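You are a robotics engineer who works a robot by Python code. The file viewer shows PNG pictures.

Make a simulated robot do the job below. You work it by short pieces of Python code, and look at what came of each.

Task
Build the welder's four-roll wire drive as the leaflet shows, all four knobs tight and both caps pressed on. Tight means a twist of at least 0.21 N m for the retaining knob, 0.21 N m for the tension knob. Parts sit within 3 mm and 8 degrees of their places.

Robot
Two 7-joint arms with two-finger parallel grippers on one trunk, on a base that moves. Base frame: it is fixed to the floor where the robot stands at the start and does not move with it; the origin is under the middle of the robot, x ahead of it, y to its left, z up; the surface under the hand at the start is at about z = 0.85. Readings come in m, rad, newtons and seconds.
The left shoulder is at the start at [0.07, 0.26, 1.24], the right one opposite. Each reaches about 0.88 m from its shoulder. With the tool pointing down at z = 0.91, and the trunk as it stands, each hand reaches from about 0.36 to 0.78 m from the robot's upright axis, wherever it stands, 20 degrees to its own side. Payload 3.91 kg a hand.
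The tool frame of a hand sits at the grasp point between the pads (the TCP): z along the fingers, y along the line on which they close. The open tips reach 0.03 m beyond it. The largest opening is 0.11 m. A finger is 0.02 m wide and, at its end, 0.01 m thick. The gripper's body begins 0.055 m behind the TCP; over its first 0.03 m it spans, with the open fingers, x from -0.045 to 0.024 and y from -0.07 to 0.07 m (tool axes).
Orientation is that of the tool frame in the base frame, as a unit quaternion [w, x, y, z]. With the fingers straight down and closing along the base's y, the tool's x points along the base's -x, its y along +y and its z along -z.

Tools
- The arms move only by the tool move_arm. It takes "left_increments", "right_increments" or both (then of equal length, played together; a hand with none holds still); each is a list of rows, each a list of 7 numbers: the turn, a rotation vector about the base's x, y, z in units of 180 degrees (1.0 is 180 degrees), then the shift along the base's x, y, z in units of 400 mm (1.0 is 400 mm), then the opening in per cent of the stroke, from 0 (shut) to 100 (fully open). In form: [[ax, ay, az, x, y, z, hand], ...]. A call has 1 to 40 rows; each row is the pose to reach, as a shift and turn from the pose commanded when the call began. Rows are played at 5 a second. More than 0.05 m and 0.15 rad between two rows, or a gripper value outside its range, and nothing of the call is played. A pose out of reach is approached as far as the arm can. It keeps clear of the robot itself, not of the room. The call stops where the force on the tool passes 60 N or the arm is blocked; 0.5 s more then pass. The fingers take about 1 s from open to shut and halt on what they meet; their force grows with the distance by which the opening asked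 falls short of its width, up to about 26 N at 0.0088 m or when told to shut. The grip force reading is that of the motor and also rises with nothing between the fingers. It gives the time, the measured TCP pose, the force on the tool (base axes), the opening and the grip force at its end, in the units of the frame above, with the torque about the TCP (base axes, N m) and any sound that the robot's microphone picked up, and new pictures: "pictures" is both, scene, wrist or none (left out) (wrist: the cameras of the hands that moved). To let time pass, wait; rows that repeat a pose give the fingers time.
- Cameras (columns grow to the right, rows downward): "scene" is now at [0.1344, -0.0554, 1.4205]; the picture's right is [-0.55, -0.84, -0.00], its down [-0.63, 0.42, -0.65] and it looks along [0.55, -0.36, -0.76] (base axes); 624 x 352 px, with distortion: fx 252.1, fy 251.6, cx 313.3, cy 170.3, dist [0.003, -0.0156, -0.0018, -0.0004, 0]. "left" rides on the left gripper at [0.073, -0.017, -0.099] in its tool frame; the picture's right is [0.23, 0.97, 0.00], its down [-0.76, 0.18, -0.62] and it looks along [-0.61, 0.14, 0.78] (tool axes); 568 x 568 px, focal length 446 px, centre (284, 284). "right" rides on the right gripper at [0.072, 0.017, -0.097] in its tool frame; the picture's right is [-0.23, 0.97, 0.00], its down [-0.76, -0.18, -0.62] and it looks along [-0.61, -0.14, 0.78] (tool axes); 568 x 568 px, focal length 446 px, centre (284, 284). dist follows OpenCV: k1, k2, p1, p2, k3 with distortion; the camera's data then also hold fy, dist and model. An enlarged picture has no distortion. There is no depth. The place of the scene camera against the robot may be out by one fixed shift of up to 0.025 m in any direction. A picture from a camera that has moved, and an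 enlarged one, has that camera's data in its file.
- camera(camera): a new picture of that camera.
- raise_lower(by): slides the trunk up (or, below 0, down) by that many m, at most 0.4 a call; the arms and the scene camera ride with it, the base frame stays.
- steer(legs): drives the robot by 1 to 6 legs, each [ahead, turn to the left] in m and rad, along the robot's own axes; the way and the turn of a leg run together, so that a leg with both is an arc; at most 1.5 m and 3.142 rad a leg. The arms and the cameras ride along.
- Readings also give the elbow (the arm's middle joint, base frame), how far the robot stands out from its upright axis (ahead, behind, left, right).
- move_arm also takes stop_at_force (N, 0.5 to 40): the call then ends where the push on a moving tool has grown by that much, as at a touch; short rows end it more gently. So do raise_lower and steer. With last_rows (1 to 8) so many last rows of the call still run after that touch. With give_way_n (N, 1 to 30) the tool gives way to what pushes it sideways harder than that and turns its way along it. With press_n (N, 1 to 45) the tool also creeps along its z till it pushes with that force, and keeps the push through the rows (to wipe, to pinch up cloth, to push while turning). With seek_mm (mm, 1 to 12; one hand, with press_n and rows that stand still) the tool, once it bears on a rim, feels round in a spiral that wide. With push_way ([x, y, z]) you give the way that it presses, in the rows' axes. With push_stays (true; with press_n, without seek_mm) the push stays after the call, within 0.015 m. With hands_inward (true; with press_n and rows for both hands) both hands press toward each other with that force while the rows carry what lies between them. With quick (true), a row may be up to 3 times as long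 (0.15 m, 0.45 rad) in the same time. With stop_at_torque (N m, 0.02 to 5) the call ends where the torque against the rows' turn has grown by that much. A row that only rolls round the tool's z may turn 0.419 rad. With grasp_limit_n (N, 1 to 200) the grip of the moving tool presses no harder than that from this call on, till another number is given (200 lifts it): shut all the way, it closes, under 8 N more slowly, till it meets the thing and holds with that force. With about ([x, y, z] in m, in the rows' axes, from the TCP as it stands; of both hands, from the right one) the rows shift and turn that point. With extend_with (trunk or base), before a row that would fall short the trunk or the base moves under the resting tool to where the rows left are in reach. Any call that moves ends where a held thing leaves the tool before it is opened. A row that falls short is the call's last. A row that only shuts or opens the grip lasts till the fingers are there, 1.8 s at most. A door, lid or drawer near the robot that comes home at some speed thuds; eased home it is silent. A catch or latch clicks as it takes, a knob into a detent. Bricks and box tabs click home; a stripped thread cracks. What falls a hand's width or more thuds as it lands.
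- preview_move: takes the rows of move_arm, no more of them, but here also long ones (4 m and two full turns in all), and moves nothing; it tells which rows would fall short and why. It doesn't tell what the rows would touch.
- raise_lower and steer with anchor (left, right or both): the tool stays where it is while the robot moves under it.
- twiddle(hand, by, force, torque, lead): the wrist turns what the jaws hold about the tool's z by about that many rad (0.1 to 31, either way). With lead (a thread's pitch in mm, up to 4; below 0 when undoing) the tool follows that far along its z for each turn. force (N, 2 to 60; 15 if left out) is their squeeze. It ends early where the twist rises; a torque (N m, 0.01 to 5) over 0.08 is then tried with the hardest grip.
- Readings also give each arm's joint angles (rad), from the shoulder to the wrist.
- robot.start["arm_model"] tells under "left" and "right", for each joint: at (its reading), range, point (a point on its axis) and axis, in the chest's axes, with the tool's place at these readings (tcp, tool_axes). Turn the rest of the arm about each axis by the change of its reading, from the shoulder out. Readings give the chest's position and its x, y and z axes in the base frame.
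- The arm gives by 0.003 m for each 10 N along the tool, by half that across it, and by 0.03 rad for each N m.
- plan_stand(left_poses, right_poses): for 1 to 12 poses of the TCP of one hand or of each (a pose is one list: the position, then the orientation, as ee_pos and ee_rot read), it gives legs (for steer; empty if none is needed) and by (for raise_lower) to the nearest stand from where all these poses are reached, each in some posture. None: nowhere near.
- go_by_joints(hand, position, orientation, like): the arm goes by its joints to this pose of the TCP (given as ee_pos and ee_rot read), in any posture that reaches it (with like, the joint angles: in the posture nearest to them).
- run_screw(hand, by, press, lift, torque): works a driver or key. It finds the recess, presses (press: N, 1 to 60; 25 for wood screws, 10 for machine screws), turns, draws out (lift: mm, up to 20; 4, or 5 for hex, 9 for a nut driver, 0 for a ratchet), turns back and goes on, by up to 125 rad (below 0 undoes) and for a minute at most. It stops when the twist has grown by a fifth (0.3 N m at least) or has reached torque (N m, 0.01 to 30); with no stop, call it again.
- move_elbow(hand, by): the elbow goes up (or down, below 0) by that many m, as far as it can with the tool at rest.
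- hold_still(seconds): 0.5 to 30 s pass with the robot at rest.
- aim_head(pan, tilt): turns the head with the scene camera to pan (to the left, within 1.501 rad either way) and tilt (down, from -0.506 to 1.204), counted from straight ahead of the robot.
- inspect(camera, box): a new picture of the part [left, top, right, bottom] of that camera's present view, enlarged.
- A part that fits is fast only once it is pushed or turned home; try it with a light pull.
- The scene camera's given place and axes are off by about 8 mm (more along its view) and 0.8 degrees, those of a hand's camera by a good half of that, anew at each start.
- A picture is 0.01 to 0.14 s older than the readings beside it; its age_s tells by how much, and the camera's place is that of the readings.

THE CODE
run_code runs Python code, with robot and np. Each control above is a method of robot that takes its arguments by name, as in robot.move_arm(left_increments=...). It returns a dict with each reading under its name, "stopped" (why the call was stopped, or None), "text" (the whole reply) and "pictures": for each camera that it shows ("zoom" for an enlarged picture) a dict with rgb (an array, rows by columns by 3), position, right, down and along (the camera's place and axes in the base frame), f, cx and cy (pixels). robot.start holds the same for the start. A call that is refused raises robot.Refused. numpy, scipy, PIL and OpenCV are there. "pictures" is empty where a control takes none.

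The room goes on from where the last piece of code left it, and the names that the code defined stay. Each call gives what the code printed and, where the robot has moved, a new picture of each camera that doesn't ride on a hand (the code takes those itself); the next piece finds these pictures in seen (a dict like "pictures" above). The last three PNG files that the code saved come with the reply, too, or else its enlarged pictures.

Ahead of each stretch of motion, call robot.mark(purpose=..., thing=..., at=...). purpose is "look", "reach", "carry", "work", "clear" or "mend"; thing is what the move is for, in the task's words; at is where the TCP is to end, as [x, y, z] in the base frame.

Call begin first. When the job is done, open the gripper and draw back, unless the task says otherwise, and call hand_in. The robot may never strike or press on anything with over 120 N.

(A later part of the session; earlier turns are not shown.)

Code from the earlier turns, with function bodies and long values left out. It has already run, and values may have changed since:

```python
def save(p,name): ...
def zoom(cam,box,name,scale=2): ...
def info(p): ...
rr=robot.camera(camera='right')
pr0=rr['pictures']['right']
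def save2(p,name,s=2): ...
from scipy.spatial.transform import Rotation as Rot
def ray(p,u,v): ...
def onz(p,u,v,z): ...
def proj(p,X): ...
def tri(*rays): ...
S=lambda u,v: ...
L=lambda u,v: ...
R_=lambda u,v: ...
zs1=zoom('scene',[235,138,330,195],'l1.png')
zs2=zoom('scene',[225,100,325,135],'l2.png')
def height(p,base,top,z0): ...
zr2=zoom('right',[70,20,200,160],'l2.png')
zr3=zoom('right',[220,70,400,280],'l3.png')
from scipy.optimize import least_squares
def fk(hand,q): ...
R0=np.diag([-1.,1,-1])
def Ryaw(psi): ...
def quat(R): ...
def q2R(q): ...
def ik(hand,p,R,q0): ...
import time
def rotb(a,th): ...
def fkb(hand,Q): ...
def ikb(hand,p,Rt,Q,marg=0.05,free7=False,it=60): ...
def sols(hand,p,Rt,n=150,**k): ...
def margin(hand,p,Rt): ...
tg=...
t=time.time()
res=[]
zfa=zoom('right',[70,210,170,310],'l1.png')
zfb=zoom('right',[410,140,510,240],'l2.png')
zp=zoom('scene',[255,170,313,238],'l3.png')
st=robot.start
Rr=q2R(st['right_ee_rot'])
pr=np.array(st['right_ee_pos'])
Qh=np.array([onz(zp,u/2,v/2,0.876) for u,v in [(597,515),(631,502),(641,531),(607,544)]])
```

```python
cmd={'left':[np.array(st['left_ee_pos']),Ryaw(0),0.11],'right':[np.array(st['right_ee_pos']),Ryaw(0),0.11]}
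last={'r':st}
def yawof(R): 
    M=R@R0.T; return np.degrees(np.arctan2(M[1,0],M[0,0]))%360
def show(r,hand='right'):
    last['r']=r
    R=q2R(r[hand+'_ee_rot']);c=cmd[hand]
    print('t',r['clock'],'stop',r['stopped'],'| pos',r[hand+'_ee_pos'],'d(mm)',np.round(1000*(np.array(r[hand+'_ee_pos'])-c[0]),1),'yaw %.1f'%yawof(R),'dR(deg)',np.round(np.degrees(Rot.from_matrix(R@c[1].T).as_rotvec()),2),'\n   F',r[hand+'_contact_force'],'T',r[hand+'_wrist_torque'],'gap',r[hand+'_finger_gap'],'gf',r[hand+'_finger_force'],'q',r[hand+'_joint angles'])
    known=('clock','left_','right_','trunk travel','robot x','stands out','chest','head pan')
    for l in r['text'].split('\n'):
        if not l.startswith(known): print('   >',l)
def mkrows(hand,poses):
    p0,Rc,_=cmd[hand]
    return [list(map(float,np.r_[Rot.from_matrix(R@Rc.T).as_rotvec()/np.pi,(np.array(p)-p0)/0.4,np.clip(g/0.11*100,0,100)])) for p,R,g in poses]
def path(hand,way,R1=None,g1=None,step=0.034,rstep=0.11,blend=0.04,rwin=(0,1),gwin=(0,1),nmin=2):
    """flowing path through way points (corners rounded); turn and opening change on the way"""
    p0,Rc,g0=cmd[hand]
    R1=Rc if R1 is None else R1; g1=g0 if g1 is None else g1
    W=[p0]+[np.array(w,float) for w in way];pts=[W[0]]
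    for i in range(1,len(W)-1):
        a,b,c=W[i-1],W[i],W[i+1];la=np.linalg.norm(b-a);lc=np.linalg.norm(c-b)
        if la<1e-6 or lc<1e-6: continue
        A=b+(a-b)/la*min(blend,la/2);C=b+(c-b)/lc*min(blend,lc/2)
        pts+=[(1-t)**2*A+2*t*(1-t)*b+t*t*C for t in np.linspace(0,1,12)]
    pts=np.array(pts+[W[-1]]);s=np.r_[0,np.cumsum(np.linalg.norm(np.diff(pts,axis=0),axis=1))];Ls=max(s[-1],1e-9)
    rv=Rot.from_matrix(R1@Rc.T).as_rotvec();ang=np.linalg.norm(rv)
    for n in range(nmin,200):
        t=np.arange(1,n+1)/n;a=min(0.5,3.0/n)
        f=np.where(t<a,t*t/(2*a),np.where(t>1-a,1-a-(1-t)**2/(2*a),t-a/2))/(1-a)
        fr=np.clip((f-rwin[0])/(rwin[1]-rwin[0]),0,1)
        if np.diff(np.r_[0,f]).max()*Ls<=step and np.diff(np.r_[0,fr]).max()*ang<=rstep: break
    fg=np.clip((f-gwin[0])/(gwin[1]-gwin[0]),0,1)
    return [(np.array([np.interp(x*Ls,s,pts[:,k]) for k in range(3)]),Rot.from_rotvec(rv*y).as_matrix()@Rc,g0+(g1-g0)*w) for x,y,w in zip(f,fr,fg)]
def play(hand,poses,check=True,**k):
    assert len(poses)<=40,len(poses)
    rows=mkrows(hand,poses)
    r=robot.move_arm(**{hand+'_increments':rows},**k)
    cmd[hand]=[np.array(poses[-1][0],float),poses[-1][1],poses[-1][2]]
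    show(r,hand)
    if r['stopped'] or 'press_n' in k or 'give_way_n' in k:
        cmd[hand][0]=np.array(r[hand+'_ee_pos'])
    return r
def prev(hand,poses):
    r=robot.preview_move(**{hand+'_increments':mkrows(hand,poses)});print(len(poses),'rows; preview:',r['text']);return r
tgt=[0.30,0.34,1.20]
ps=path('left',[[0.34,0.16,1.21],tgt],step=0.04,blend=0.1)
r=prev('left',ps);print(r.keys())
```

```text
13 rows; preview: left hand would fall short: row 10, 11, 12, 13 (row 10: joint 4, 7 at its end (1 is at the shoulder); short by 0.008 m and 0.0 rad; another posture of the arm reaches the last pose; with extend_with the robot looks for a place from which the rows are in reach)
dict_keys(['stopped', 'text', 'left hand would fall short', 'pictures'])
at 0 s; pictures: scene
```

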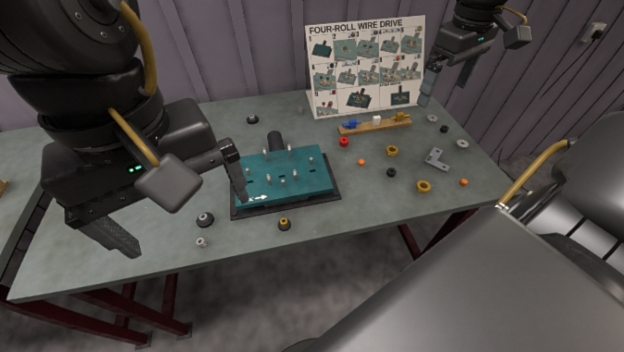

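```python
tgt=[0.40,0.38,1.19]
ps=path('left',[[0.42,0.16,1.20],tgt],R1=Ryaw(70),step=0.04,blend=0.15)
r=prev('left',ps)
if 'fall short' not in r['text'] or 'no row' in r['text']:
    robot.mark(purpose='clear',thing='left hand, out of the way of the drive plate',at=tgt)
    r=play('left',ps)
    ps1=robot.camera(camera='scene')['pictures']['scene'];save2(ps1,'a.png')
```

```text
15 rows; preview: every row is in reach
t 3.5 stop None | pos [0.3997, 0.3811, 1.1919] d(mm) [-0.3  1.1  1.9] yaw 70.0 dR(deg) [-0.25 -0.04  0.05] 
   F [1.1, 0.3, -1.1] T [0.02, -0.01, 0.0] gap 0.11 gf 0.1 q [2.637, 0.894, -2.265, 2.143, -1.424, 0.618, -2.419]
   > left joints allow a turn about the tool's z of: [0.524, -5.411]
at 4 s; pictures: scene, a.png
```

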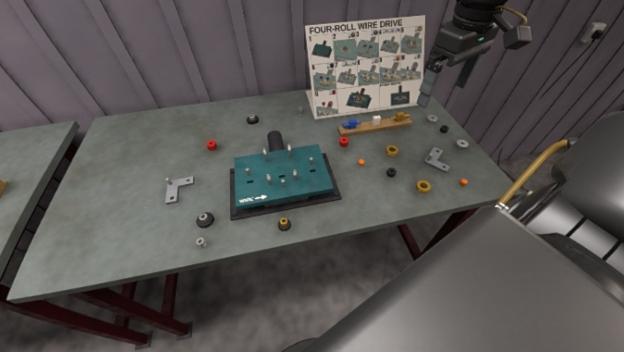

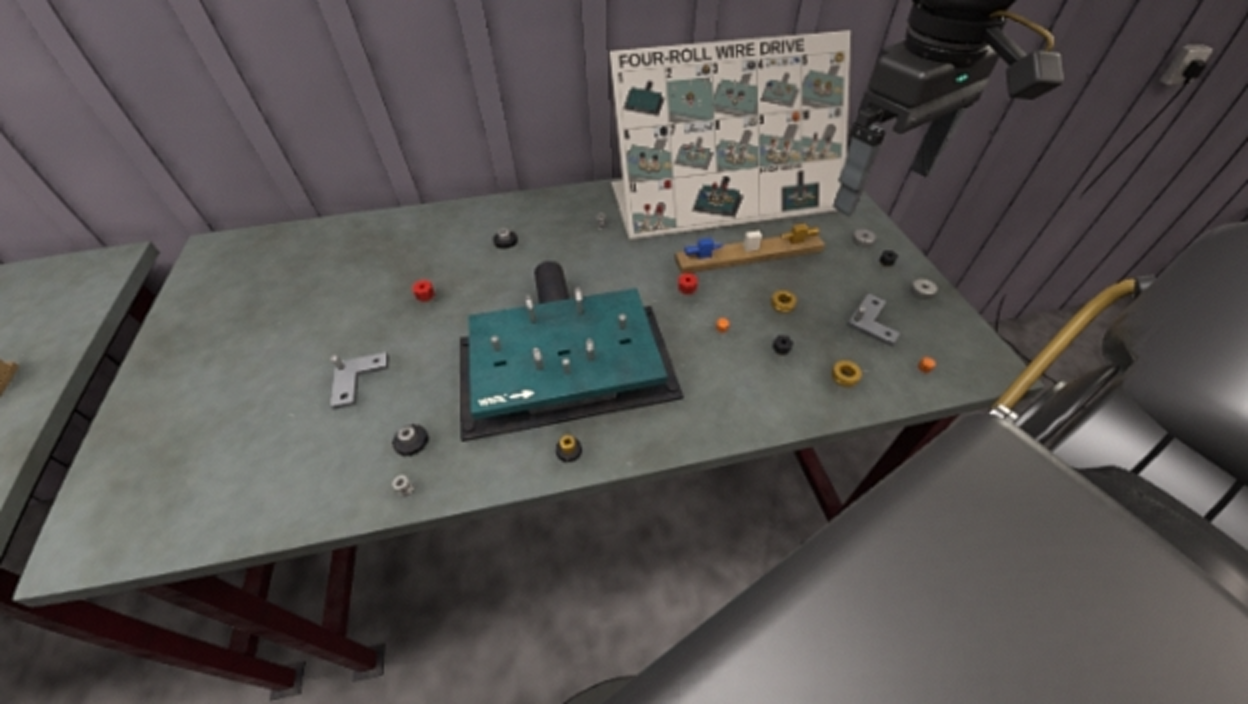

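```python
print('red2',onz(ps1,212,145,0.865))
zl_arm=zoom('scene',[150,135,230,215],'b.png')
tgt=np.array([0.495,-0.187,1.05])
Q,ok,el=ikb('right',tgt-[0,0,1.2408],Ryaw(165),np.array([[2.1,0.35,-2.15,1.9,-1.1,0.3,0.1]]));print(Q,ok)
q0=np.array(st['right_joint angles']);T=np.linspace(0,1,9)[:,None]
P_,R,ps_,ax=fkb('right',q0+(Q[0]-q0)*T);print(np.c_[P_+[0,0,1.24],R[:,:,2],ps_[:,3]+[0,0,1.24]].round(2))
robot.mark(purpose='reach',thing='pinion',at=[0.43,-0.162,0.895])
r=robot.go_by_joints(hand='right',position=tgt.tolist(),orientation=quat(Ryaw(165)),like=Q[0].tolist())
cmd['right']=[tgt,Ryaw(165),0.11];show(r)
V={}
def snap(name,out='a.png'):
    p=robot.camera(camera='right')['pictures']['right'];r=last['r']
    V[name]=dict(p=p,tcp=np.array(r['right_ee_pos']),R=q2R(r['right_ee_rot']),cmd=[cmd['right'][0].copy(),cmd['right'][1].copy()],gap=r['right_finger_gap'],q=r['right_joint angles'])
    if out: save2(p,out)
    v=V[name];print('cam in tool',v['R'].T@(p['position']-v['tcp']),v['R'].T@p['along'],v['R'].T@p['right'])
    return p
V['v0']=dict(p=pr0,tcp=np.array(st['right_ee_pos']),R=q2R(st['right_ee_rot']),gap=0.1103)
p=snap('v1')
```

```text
red2 [ 0.7986 -0.1051  0.865 ]
4.36 times; it has an f, cx and cy of its own (350, 624, 3)
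[[ 2.0935  0.4025 -2.1293  1.9425 -1.0875  0.3271  0.1754]] [ True]
[[ 0.35 -0.52  1.17 -0.   -0.   -1.    0.11 -0.54  1.49]
 [ 0.33 -0.54  1.12  0.09  0.21 -0.97  0.06 -0.6   1.42]
 [ 0.34 -0.51  1.05  0.14  0.42 -0.9   0.05 -0.63  1.32]
 [ 0.37 -0.45  1.    0.12  0.59 -0.8   0.09 -0.64  1.24]
 [ 0.41 -0.36  0.98  0.03  0.68 -0.73  0.17 -0.62  1.2 ]
 [ 0.43 -0.27  0.99 -0.1   0.66 -0.74  0.26 -0.59  1.19]
 [ 0.45 -0.21  1.   -0.18  0.54 -0.82  0.33 -0.53  1.24]
 [ 0.47 -0.18  1.02 -0.15  0.3  -0.94  0.38 -0.46  1.31]
 [ 0.5  -0.19  1.05 -0.   -0.   -1.    0.39 -0.38  1.4 ]]
t 8.2 stop None | pos [0.4949, -0.187, 1.05] d(mm) [-0.1  0.   0. ] yaw 164.9 dR(deg) [-0.23  0.03 -0.06] 
   F [0.3, -0.1, -0.2] T [0.0, -0.02, -0.02] gap 0.1103 gf 0.0 q [2.066, 0.415, -2.08, 1.941, -1.138, 0.316, 0.169]
cam in tool [ 0.0724  0.0163 -0.0979] [-0.606  -0.1433  0.7824] [-0.2274  0.9738  0.0022]
at 8 s; pictures: scene, b.png, a.png
```

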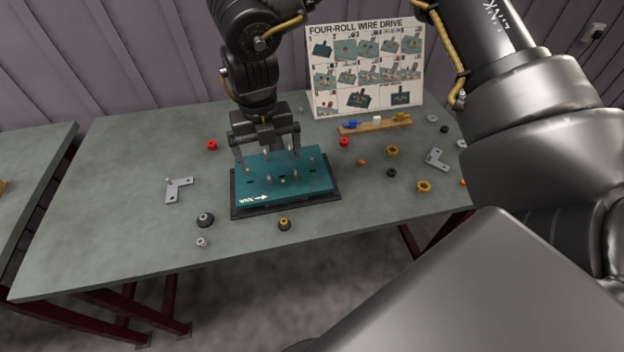

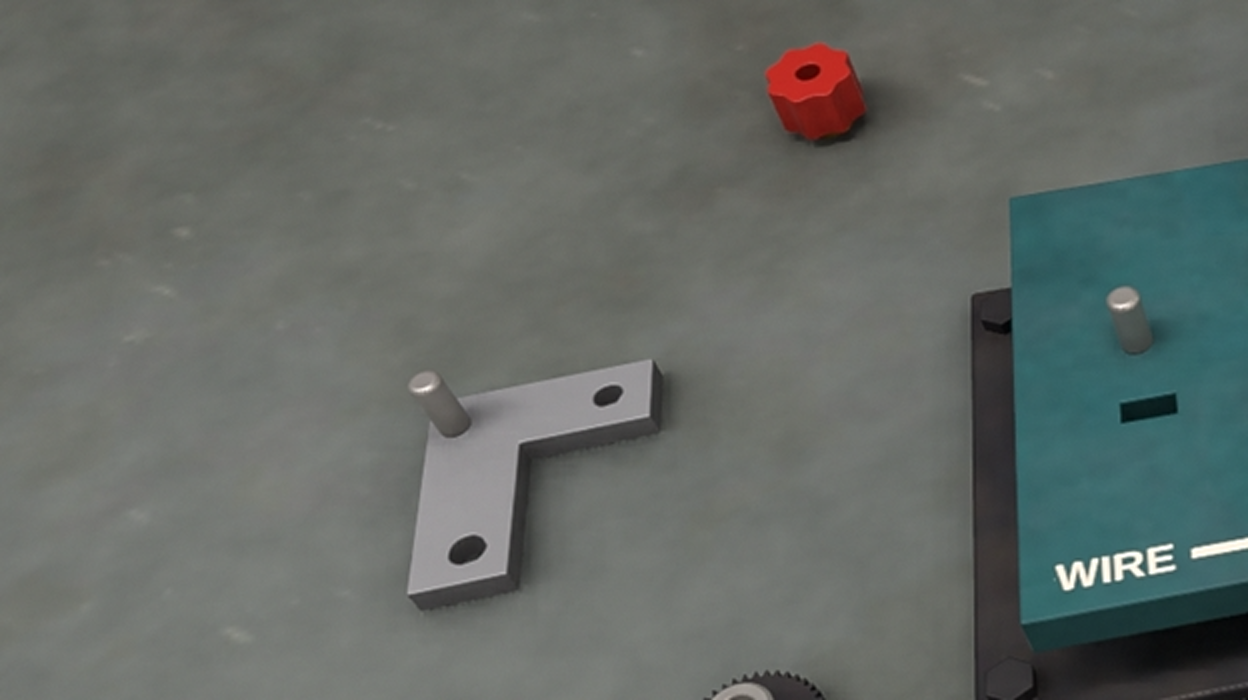

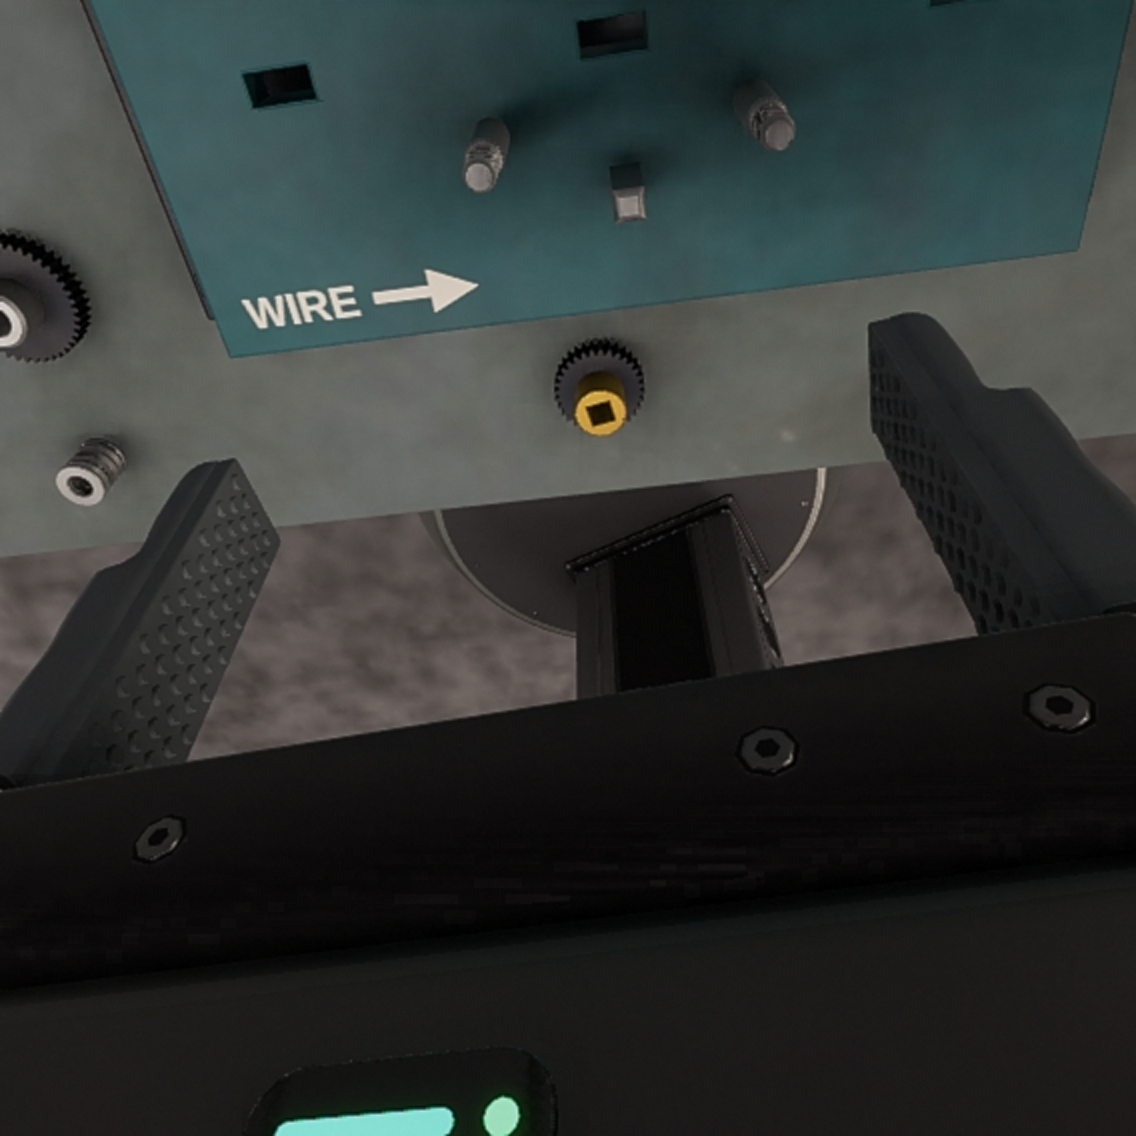

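```python
v=V['v1'];print(v['cmd'][1].T@(p['position']-v['cmd'][0]),v['cmd'][1].T@p['along'],v['cmd'][1].T@p['right'])
z1a=zoom('right',[225,0,405,130],'a.png')
z1b=zoom('right',[255,145,350,240],'b.png')
zs3=zoom('scene',[225,125,345,235],'c.png')
```

```text
[ 0.0722  0.0161 -0.098 ] [-0.6055 -0.1408  0.7833] [-0.2284  0.9736 -0.0015]
3.16 times; it has an f, cx and cy of its own (568, 568, 3)
5.98 times; it has an f, cx and cy of its own (568, 568, 3)
3.17 times; it has an f, cx and cy of its own (350, 624, 3)
at 8 s; pictures: a.png, b.png, c.png
```

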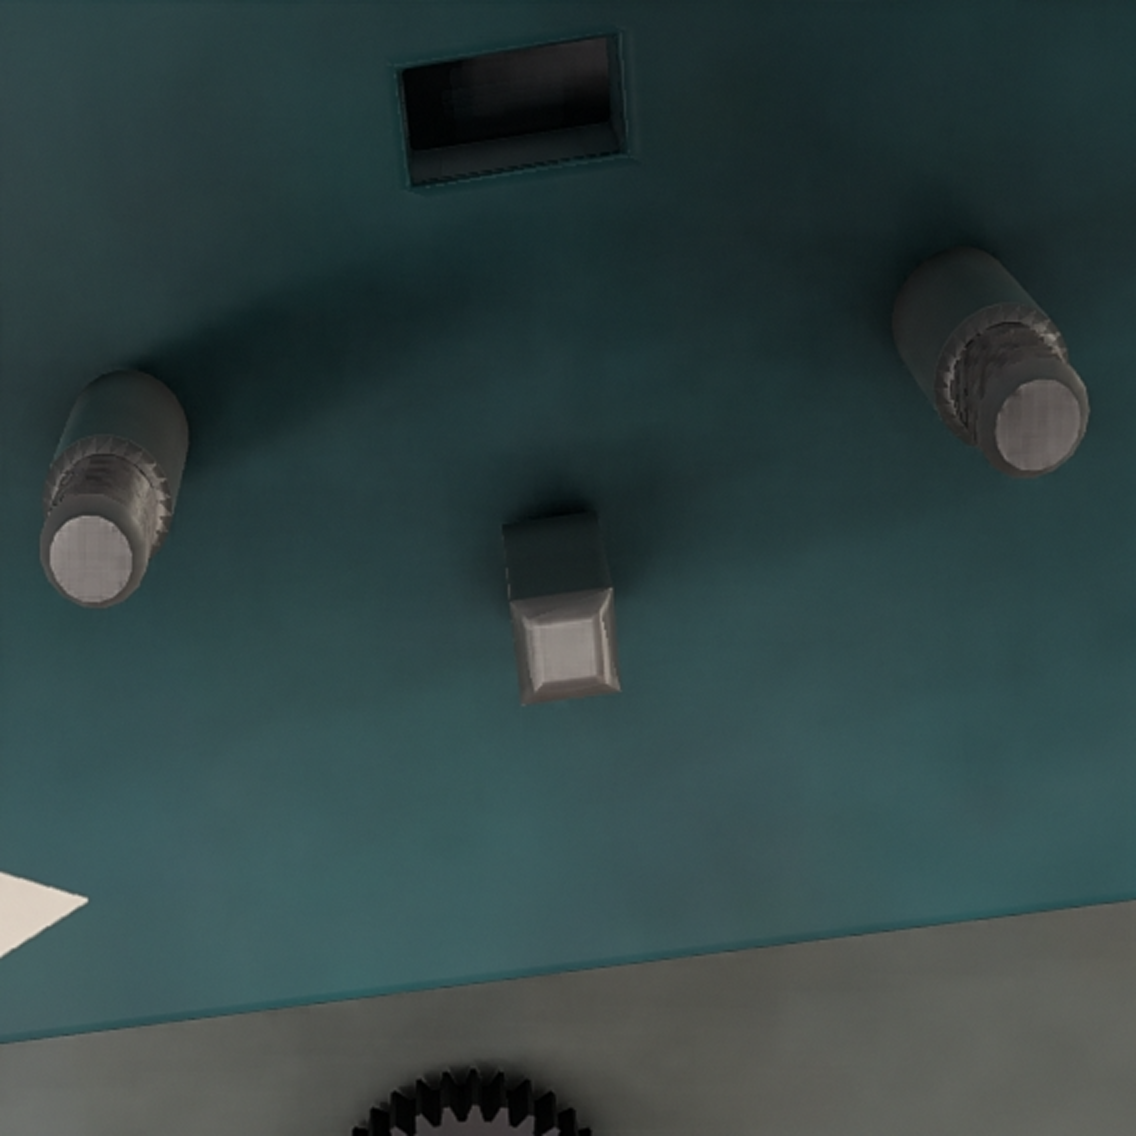

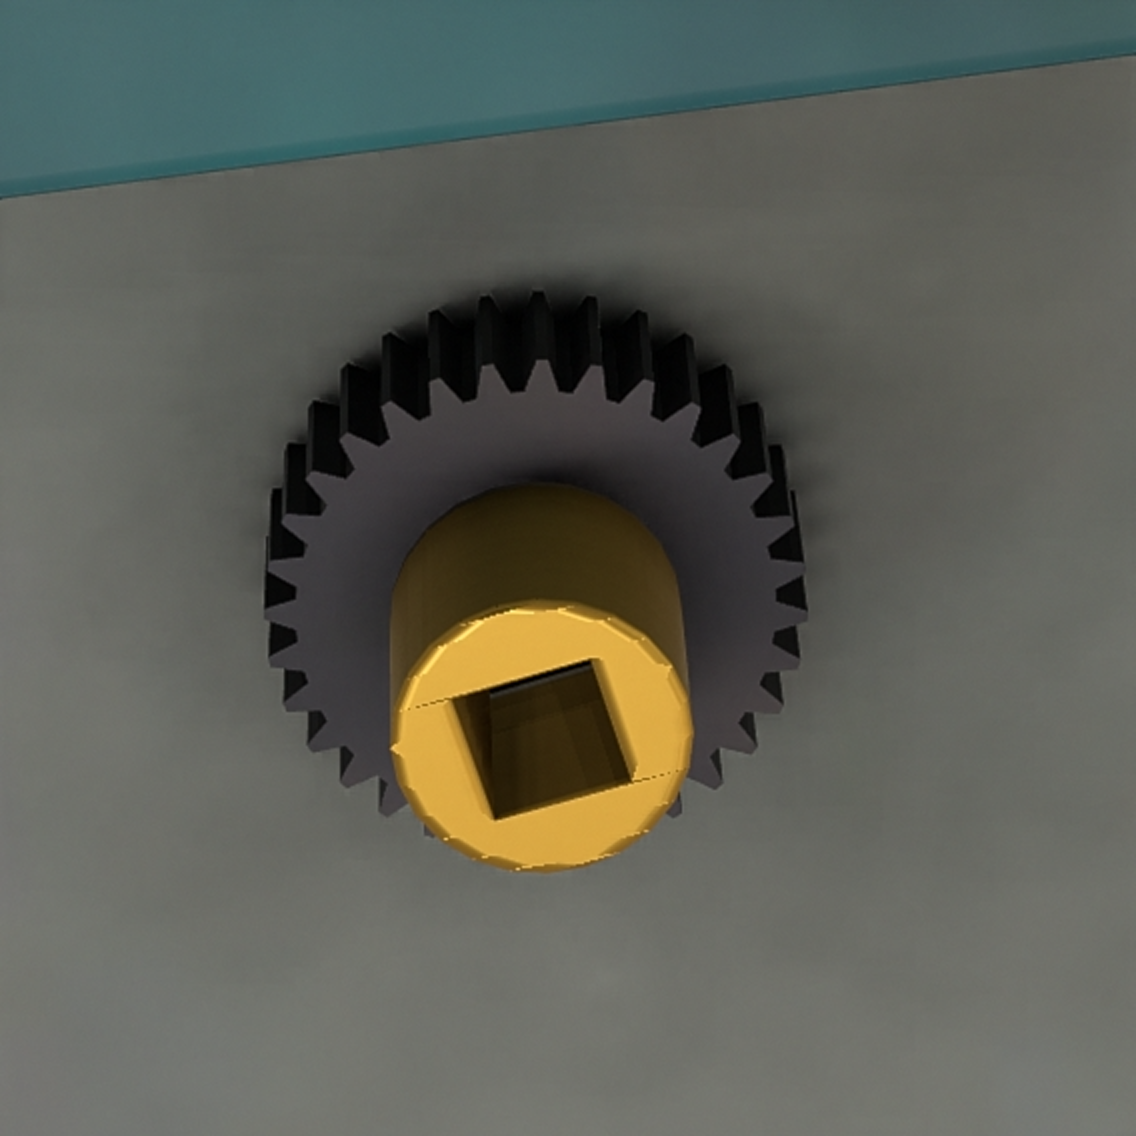

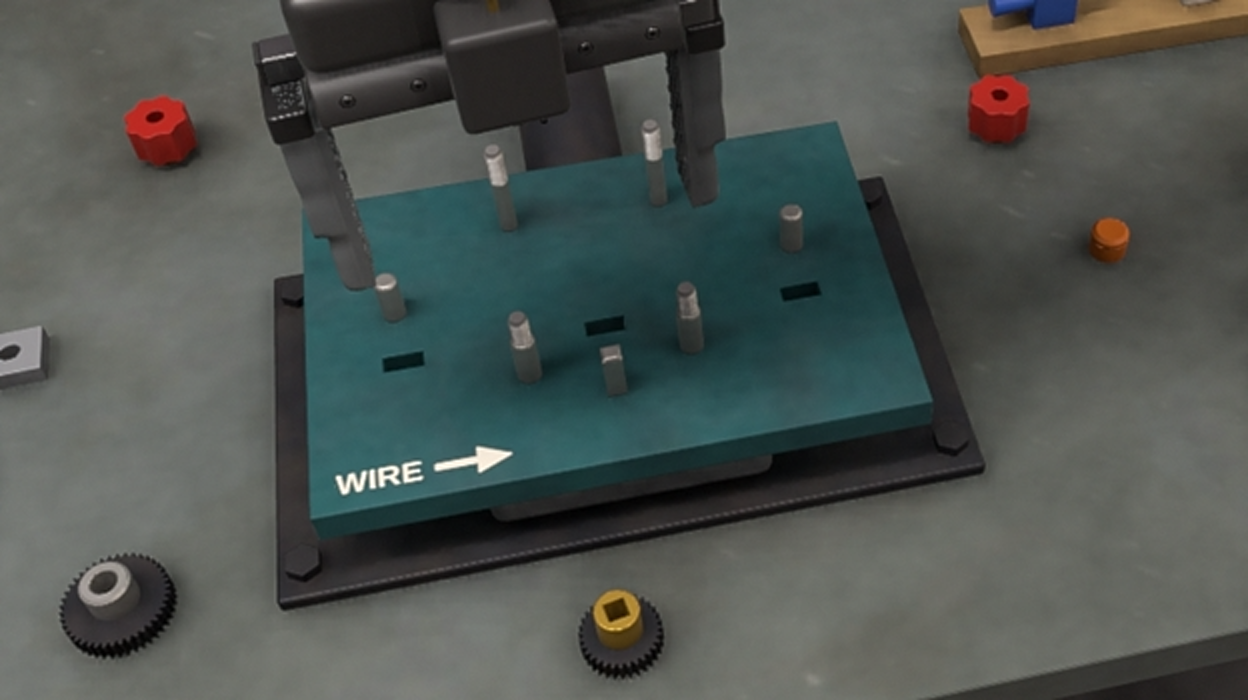

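```python
zs4=zoom('scene',[332,128,452,196],'a.png')
z1c=zoom('right',[0,20,200,260],'b.png')
print(zs1['position'],zs3['position'],zs4['position'],zs1['along'],zs4['along'])
```

```text
5.13 times; it has an f, cx and cy of its own (350, 624, 3)
2.37 times; it has an f, cx and cy of its own (568, 568, 3)
[ 0.1344 -0.0554  1.4205] [ 0.1348 -0.0551  1.4209] [ 0.1348 -0.0551  1.4209] [ 0.5454 -0.3566 -0.7586] [ 0.5452 -0.3567 -0.7586]
at 8 s; pictures: a.png, b.png
```

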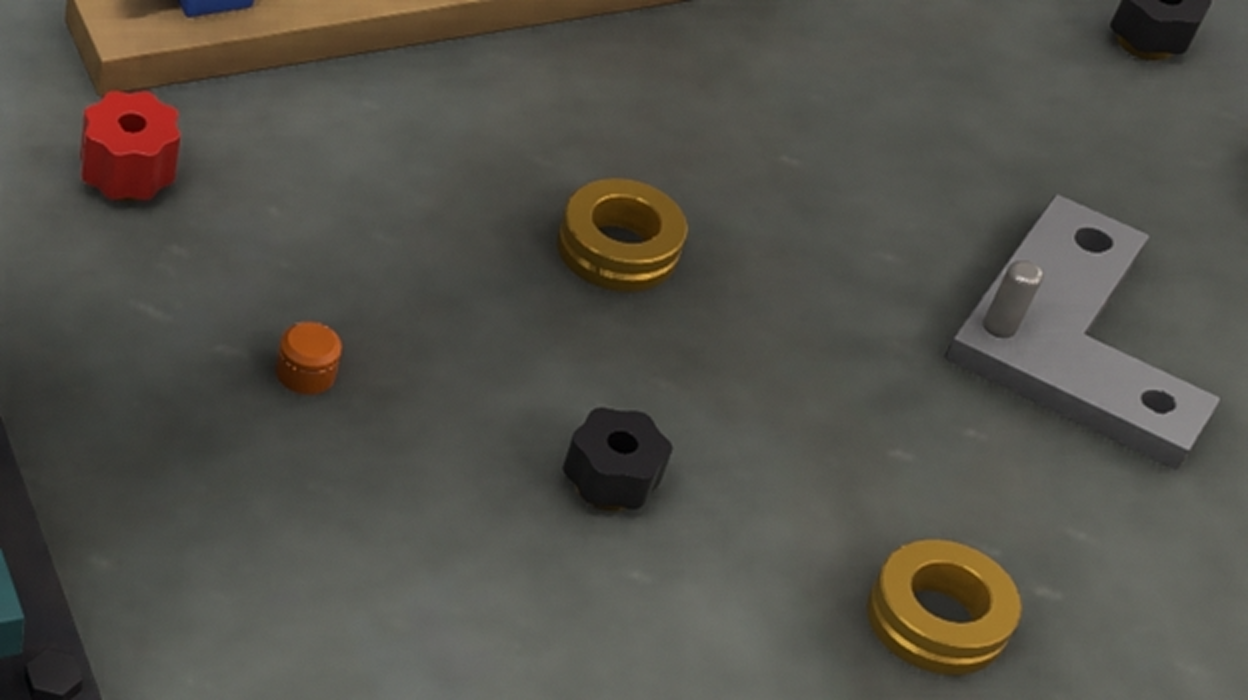

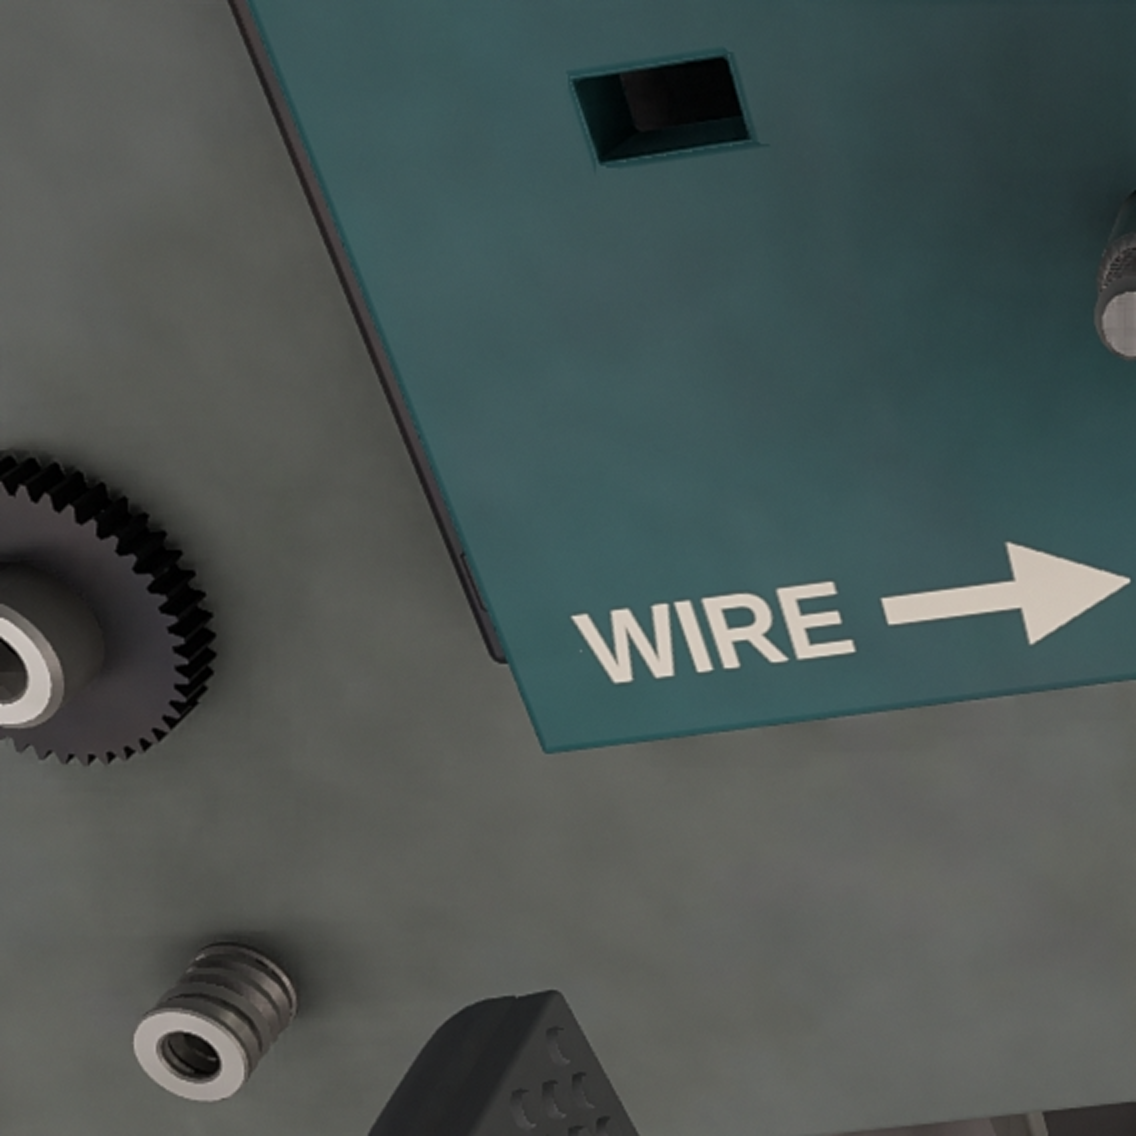

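```python
OBS=[];ZG={}
def camR(p): 
    M=np.array([p['right'],p['down'],p['along']],float).T
    U,_,Vt=np.linalg.svd(M);return U@Vt
def addobs(view,p,d,sig=2.0,s=2):
    for k,(U,W) in d.items():
        o,dd=ray(p,U/s,W/s);c=camR(p).T@dd
        OBS.append(dict(view=view,name=k,xy=c[:2]/c[2],sig=np.hypot(sig/s/p['f'],1e-4),o=np.array(p['position'],float),R=camR(p)))
addobs('s0',zs1,dict(sL=(445,454),sR=(770,396),sq=(626,518),tL=(397,128),tR=(702,79),pL=(189,381),pR=(973,246),M_bl=(575,462),M_br=(650,449),M_fr=(655,474),M_fl=(580,489),R_bl=(951,396),R_br=(1026,383),R_fr=(1033,408),R_fl=(959,422),L_br=(264,517),L_fr=(267,546),cBR=(1062,73)))
addobs('s0',zp,dict(pinion=(619,523),arrow=(453,269),cFL=(126,376),cFR=(1132,186),boltR=(1161,239)))
addobs('s1',zs4,dict(red1=(132,123),cap1=(311,342),roll1=(627,219),knob1=(622,442),armA_h1=(1158,401),armA_h2=(1093,240),armA_pin=(1026,271),armA_in=(1086,333),armA_c1=(1220,399),armA_c2=(1148,236),roll2=(951,592)))
addobs('s1',zs3,dict(gear1=(104,582),L_bl=(382,358),L_fl=(385,372),L_br=(422,352),L_fr=(425,366),cFL=(311,517),cFR=(932,402),arrow=(514,454)))
addobs('v0',zr3,dict(knob1=(572,170),roll1=(267,619),cap1=(892,564),red1=(926,1024)))
addobs('v0',zr2,dict(armA_h1=(464,289),armA_h2=(370,877),armA_pin=(720,765),armA_in=(553,587),armA_c1=(287,233),armA_c2=(214,838)))
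addobs('v0',pr0,dict(pR=(1114,429),boltR=(1036,168),R_fr=(1114,343),R_br=(1106,360)),sig=1.5)
addobs('v1',z1a,dict(sL=(90,559),sR=(1037,425),sq=(565,652),M_bl=(399,69),M_br=(617,34),M_fr=(625,153),M_fl=(412,188),arrow=(90,900)))
addobs('v1',z1b,dict(pinion=(543,739)))
addobs('v1',z1c,dict(L_bl=(572,76),L_br=(728,55),L_fr=(753,140),L_fl=(602,163),cFL=(545,753),arrow=(1132,579)))
addobs('v1',V['v1']['p'],dict(cFR=(1078,249),R_fl=(931,5)),sig=1.5)
for k in 'M_bl M_br M_fr M_fl R_bl R_br R_fr R_fl L_bl L_br L_fr L_fl arrow cFL cFR cBR'.split(): ZG[k]='plate'
for k in 'armA_h1 armA_h2 armA_in armA_c1 armA_c2'.split(): ZG[k]='armtop'
ZG.update(sL='s',sR='s',pL='p',pR='p',tL='t',tR='t',roll1='roll',roll2='roll')
ZP={'t':(0.938,0.004),'gear1':(0.874,0.004)}
FING=[]
def addfing(p,gap,d,sig=4):
    for (sx,sy),(U,W) in d.items():
        o,dd=ray(p,U/2,W/2);c=camR(p).T@dd;FING.append((sx,sy,gap,c[:2]/c[2],sig/2/p['f']))
addfing(zfa,0.1103,{(1,-1):(540,208),(-1,-1):(805,697)},sig=6);addfing(zfb,0.1103,{(1,1):(271,243),(-1,1):(292,872)},sig=6)
def mount():
    ts=[v['R'].T@(v['p']['position']-v['tcp']) for v in V.values()]
    Rs=Rot.from_matrix([v['R'].T@camR(v['p']) for v in V.values()])
    return np.mean(ts,0),Rs.mean().as_matrix()
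CAL=dict(h=np.zeros(6),s=np.zeros(6),fin=np.array([0.01,0.03,0.0]),view={},X={})
SV=np.array([0.0015]*3+[0.0005]*3)
def BA(verbose=True,sv=SV,usef=True):
    names=sorted({o['name'] for o in OBS});groups=sorted({ZG.get(n,n) for n in names});views=sorted({o['view'] for o in OBS})
    ni={n:i for i,n in enumerate(names)};gi={g:i for i,g in enumerate(groups)};vi={v:i for i,v in enumerate(views)}
    X0=[]
    for n in names:
        if n in CAL['X']: X0.append(CAL['X'][n]);continue
        o=[o for o in OBS if o['name']==n][0];d=o['R']@np.r_[o['xy'],1];X0.append(o['o']+d*(0.88-o['o'][2])/d[2])
    X0=np.array(X0);zg0=np.array([np.mean([X0[ni[n],2] for n in names if ZG.get(n,n)==g]) for g in groups])
    x0=np.r_[CAL['h'],CAL['s'],CAL['fin'],np.zeros(6*len(views)),X0[:,:2].ravel(),zg0]
    oi=np.array([ni[o['name']] for o in OBS]);og=np.array([gi[ZG.get(o['name'],o['name'])] for o in OBS]);ov=np.array([vi[o['view']] for o in OBS])
    iss=np.array([o['view'][0]=='s' for o in OBS]);OO=np.array([o['o'] for o in OBS]);OR=np.array([o['R'] for o in OBS]);XY=np.array([o['xy'] for o in OBS]);SG=np.array([o['sig'] for o in OBS])
    svv=np.array([sv*(0.3 if v[0]=='s' else 1) for v in views]);tm,Rm=mount()
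    def un(x):
        a=15+6*len(views);return x[:6],x[6:12],x[12:15],x[15:a].reshape(-1,6),x[a:a+2*len(names)].reshape(-1,2),x[a+2*len(names):]
    def f(x):
        h,s,fin,dv,xy,zg=un(x)
        D=np.where(iss[:,None],s,h)+dv[ov]
        Xw=np.c_[xy[oi],zg[og]];c=np.einsum('nji,nj->ni',OR,Xw-OO)-D[:,3:]
        c=Rot.from_rotvec(-D[:,:3]).apply(c)
        r1=((c[:,:2]/c[:,2:]-XY)/SG[:,None]).ravel()
        r2=[]
        for sx,sy,gap,m,sg in FING:
            c=Rot.from_rotvec(-h[:3]).apply(Rm.T@(np.array([sx*fin[0],sy*(gap/2+fin[2]),fin[1]])-tm)-h[3:]);r2+=list((c[:2]/c[2]-m)/sg*(1 if usef else 0))
        pri=np.r_[h/([0.006]*3+[0.003,0.003,0.005]),s/([0.012]*3+[0.015]*3),(fin-[0.01,0.03,0])/[0.002,0.004,0.0015],(dv/svv).ravel(),[(zg[gi[g]]-z)/sz for g,(z,sz) in ZP.items() if g in gi],(zg-0.88)/0.1]
        return np.r_[r1,r2,pri]
    s_=least_squares(f,x0,loss='soft_l1',f_scale=2.0,x_scale=1e-3)
    h,s,fin,dv,xy,zg=un(s_.x)
    CAL.update(h=h,s=s,fin=fin,view={v:dv[vi[v]] for v in views},X={n:np.r_[xy[ni[n]],zg[gi[ZG.get(n,n)]]] for n in names})
    sd=np.sqrt(np.diag(np.linalg.inv(s_.jac.T@s_.jac)));sh,ss,sf,_,sxy,szg=un(sd)
    print('hand rot(deg)',np.degrees(h[:3]).round(2),'t(mm)',(1000*h[3:]).round(1),'+-',np.degrees(sh[:3]).round(2),(1000*sh[3:]).round(1));print('scene',np.degrees(s[:3]).round(2),(1000*s[3:]).round(1),'fin',(1000*fin).round(1),(1000*sf).round(1))
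    r=s_.fun[:2*len(OBS)].reshape(-1,2);print('rms',np.sqrt((r**2).mean()).round(2),'bad',[(o['view'],o['name'],e.round(1).tolist()) for o,e in zip(OBS,r) if np.abs(e).max()>2.5],'fing',s_.fun[2*len(OBS):2*len(OBS)+2*len(FING)].round(1))
    if verbose:
        for v in views: print(v,np.degrees(dv[vi[v]][:3]).round(2),(1000*dv[vi[v]][3:]).round(1))
        for n in (names if verbose is True else verbose): print(n,CAL['X'][n],(1000*np.r_[sxy[ni[n]],szg[gi[ZG.get(n,n)]]]).round(1))
BA()
```

```text
hand rot(deg) [ 0.14 -0.1  -0.26] t(mm) [ 3.8 -1.5 -7.2] +- [0.25 0.18 0.11] [0.6 1.9 3. ]
scene [-0.18 -0.46  0.23] [11.7  0.5 -5.8] fin [10.  31.7 -0.8] [0.2 3.  0.7]
rms 0.31 bad [] fing [-0.4 -1.   0.4  1.5  0.6  1.  -0.6 -1.4]
s0 [0. 0. 0.] [ 0. -0. -0.]
s1 [-0. -0. -0.] [-0.  0.  0.]
v0 [ 0.   -0.    0.01] [ 0.   0.  -0.1]
v1 [ 0.01  0.01 -0.01] [ 0.  -0.1  0. ]
L_bl [ 0.5666 -0.1356  0.9013] [1.  1.  3.6]
L_br [ 0.5604 -0.1514  0.9013] [0.9 0.9 3.6]
L_fl [ 0.5586 -0.133   0.9013] [1.  1.  3.6]
L_fr [ 0.5527 -0.1487  0.9013] [0.9 0.9 3.6]
M_bl [ 0.5368 -0.2145  0.9013] [0.8 0.7 3.6]
M_br [ 0.531  -0.2302  0.9013] [0.8 0.7 3.6]
M_fl [ 0.5292 -0.2117  0.9013] [0.8 0.7 3.6]
M_fr [ 0.5236 -0.2274  0.9013] [0.7 0.7 3.6]
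R_bl [ 0.5074 -0.2934  0.9013] [0.9 0.8 3.6]
R_br [ 0.5017 -0.3094  0.9013] [0.8 0.8 3.6]
R_fl [ 0.5    -0.291   0.9013] [0.7 0.7 3.6]
R_fr [ 0.4946 -0.3068  0.9013] [0.8 0.8 3.6]
armA_c1 [ 0.3203 -0.67    0.8576] [1.2 1.9 4.3]
armA_c2 [ 0.375  -0.7073  0.8576] [1.3 2.2 4.3]
armA_h1 [ 0.3292 -0.6546  0.8576] [1.2 1.8 4.3]
armA_h2 [ 0.383  -0.6921  0.8576] [1.3 2.1 4.3]
armA_in [ 0.3585 -0.6583  0.8576] [1.2 1.8 4.3]
armA_pin [ 0.3747 -0.64    0.8806] [1.2 1.6 4.2]
arrow [ 0.4926 -0.1595  0.9013] [0.8 0.8 3.6]
boltR [ 0.4268 -0.3291  0.8598] [0.9 0.8 3.7]
cBR [ 0.5799 -0.3717  0.9013] [1.2 1.1 3.6]
cFL [ 0.5086 -0.0811  0.9013] [0.9 1.2 3.6]
cFR [ 0.4223 -0.313   0.9013] [0.8 0.7 3.6]
cap1 [ 0.481  -0.4634  0.86  ] [1.  1.  3.9]
gear1 [ 0.5457 -0.003   0.874 ] [4.5 1.8 4. ]
knob1 [ 0.3986 -0.5069  0.8665] [1.  1.  3.8]
pL [ 0.5861 -0.1497  0.9223] [1.4 1.  3.7]
pR [ 0.5262 -0.3118  0.9223] [1.  0.8 3.7]
pinion [ 0.4248 -0.1655  0.8727] [0.8 0.8 3.8]
red1 [ 0.5758 -0.4685  0.8721] [1.3 1.1 4. ]
roll1 [ 0.4658 -0.5767  0.8611] [1.2 1.3 4.1]
roll2 [ 0.3138 -0.5474  0.8611] [1.3 1.9 4.1]
sL [ 0.5244 -0.1826  0.9383] [0.8 0.8 3.4]
sR [ 0.5008 -0.2459  0.9383] [0.7 0.7 3.4]
sq [ 0.4988 -0.209   0.9256] [0.7 0.7 3.5]
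tL [ 0.6157 -0.2161  0.9379] [5.5 2.1 4. ]
tR [ 0.5917 -0.2809  0.9379] [5.2 2.7 4. ]
at 8 s; pictures: none, as the robot has not moved
```

```python
def cor(p,kind='h',view=None):
    D=CAL[kind]+(CAL['view'].get(view,0) if view else 0)
    R=camR(p);q=dict(p);q['position']=np.array(p['position'])+R@D[3:];R2=R@Rot.from_rotvec(D[:3]).as_matrix()
    q['right'],q['down'],q['along']=R2.T;return q
def pts(p,L_,z,s=2): return np.array([onz(p,u/s,v/s,z) for u,v in L_])
def sqyaw(Qh):
    a=[np.degrees(np.arctan2(*(Qh[(i+1)%4]-Qh[i])[[1,0]])) for i in range(4)]
    a=[(x+45)%90-45 for x in a];print('sides',np.round(a,1),[round(1000*np.linalg.norm(Qh[(i+1)%4]-Qh[i]),1) for i in range(4)],'mid',Qh.mean(0));return np.mean(a)
ZP['t']=(0.948,0.004)
X=CAL['X']
yp=sqyaw(pts(cor(z1b),[(451,699),(596,659),(635,782),(496,821)],X['pinion'][2]))
ys=sqyaw(pts(cor(z1a),[(511,602),(612,587),(621,690),(522,705)],X['sq'][2]-0.001))
e=X['cFL']-X['cFR'];print('pinion',yp,'shaft',ys,'plate',np.degrees(np.arctan2(-e[0],e[1])))
tgt=np.r_[X['pinion'][:2],0.945]
robot.mark(purpose='reach',thing='pinion',at=[*X['pinion'][:2],0.893])
ps=path('right',[tgt+[0.005,0,0.04],tgt],R1=Ryaw(180+yp),g1=0.036,step=0.028)
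if 'every row' in prev('right',ps)['text']:
    play('right',ps);snap('v2')
```

```text
sides [-10.8 -10.6 -10.3  -9.1] [np.float64(8.8), np.float64(8.5), np.float64(8.6), np.float64(8.6)] mid [ 0.4246 -0.1655  0.8727]
sides [-19.9 -19.8 -19.6 -20. ] [np.float64(7.8), np.float64(7.8), np.float64(7.9), np.float64(7.9)] mid [ 0.4988 -0.2091  0.9246]
pinion -10.19418420818242 shaft -19.81231237704022 plate -20.403884224894274
8 rows; preview: every row is in reach
t 10.5 stop None | pos [0.425, -0.1658, 0.9459] d(mm) [ 0.2 -0.3  0.9] yaw 169.8 dR(deg) [ 0.12  0.1  -0.02] 
   F [-0.7, 1.0, 0.4] T [-0.02, 0.04, 0.0] gap 0.0414 gf 0.0 q [1.854, 0.367, -2.119, 2.147, -1.058, -0.009, 0.314]
   > right joints allow a turn about the tool's z of: [2.618, -3.316]
cam in tool [ 0.0725  0.0169 -0.0971] [-0.6062 -0.142   0.7826] [-0.2277  0.9737  0.0004]
at 11 s; pictures: scene, a.png
```

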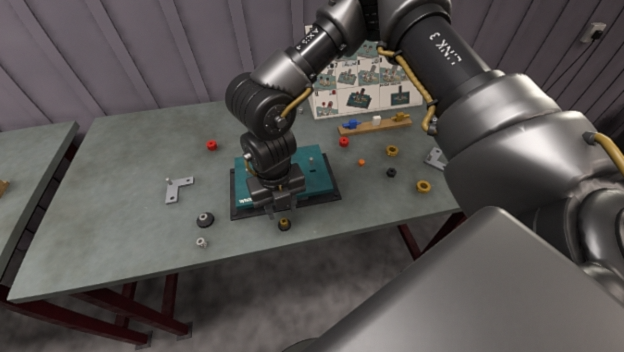

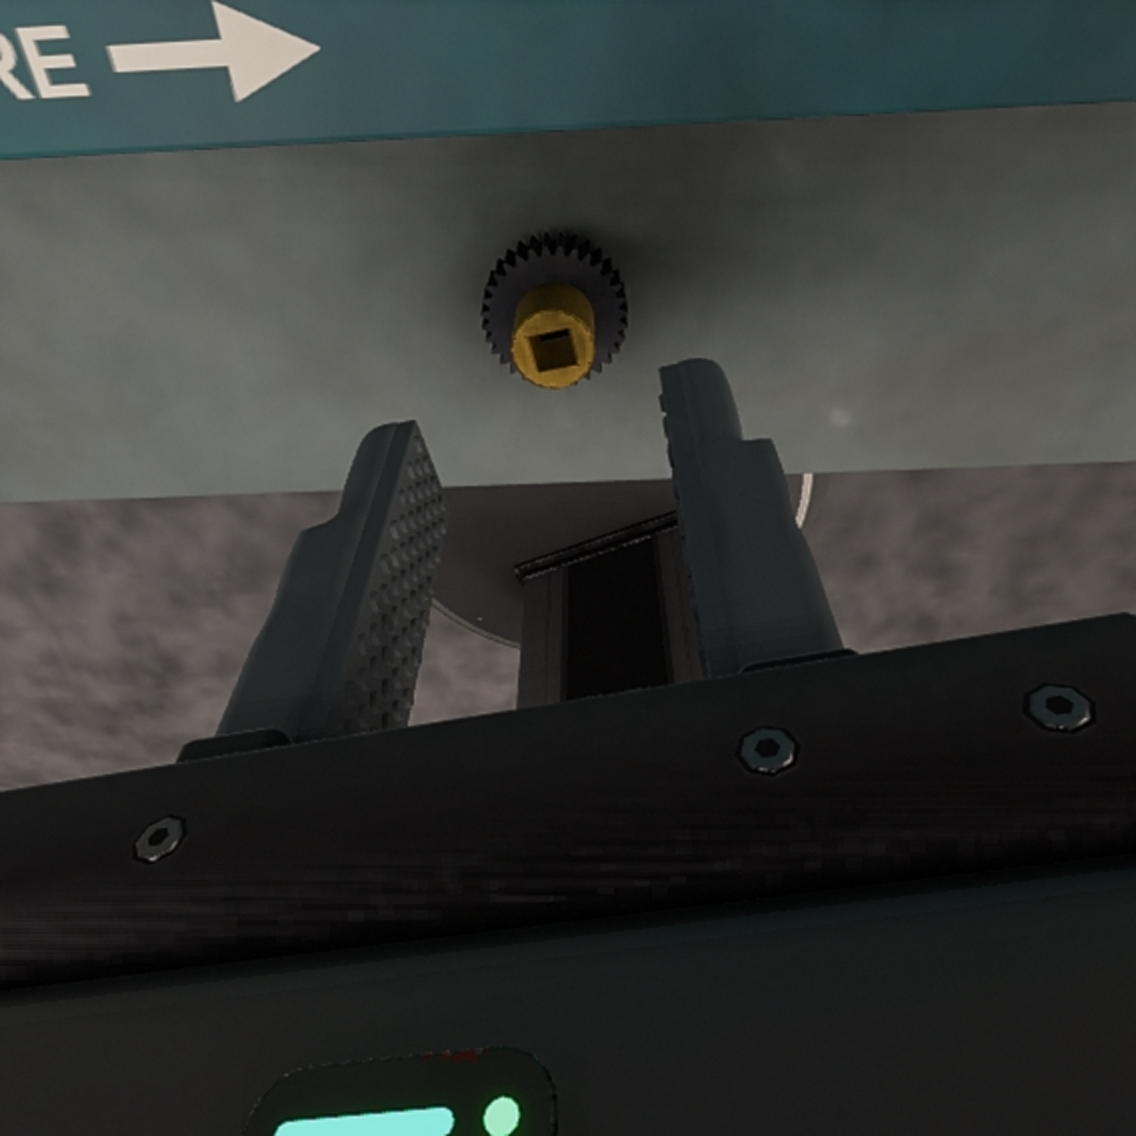

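```python
z2a=zoom('right',[185,110,375,300],'a.png')
z2b=zoom('right',[40,0,200,100],'b.png')
r=robot.hold_still(seconds=0.5);show(r)
print(z2a['position'],V['v2']['p']['position'],robot.camera(camera='right')['pictures']['right']['position'])
```

```text
2.99 times; it has an f, cx and cy of its own (568, 568, 3)
3.55 times; it has an f, cx and cy of its own (568, 568, 3)
t 11.0 stop None | pos [0.425, -0.1656, 0.9457] d(mm) [ 0.2 -0.1  0.7] yaw 169.8 dR(deg) [ 0.12  0.1  -0.02] 
   F [-0.1, 0.5, -0.2] T [0.02, 0.01, 0.0] gap 0.0359 gf 0.1 q [1.854, 0.365, -2.119, 2.147, -1.058, -0.009, 0.314]
[ 0.4935 -0.1955  1.0428] [ 0.4935 -0.1955  1.0428] [ 0.4935 -0.1953  1.0426]
at 11 s; pictures: scene, a.png, b.png
```

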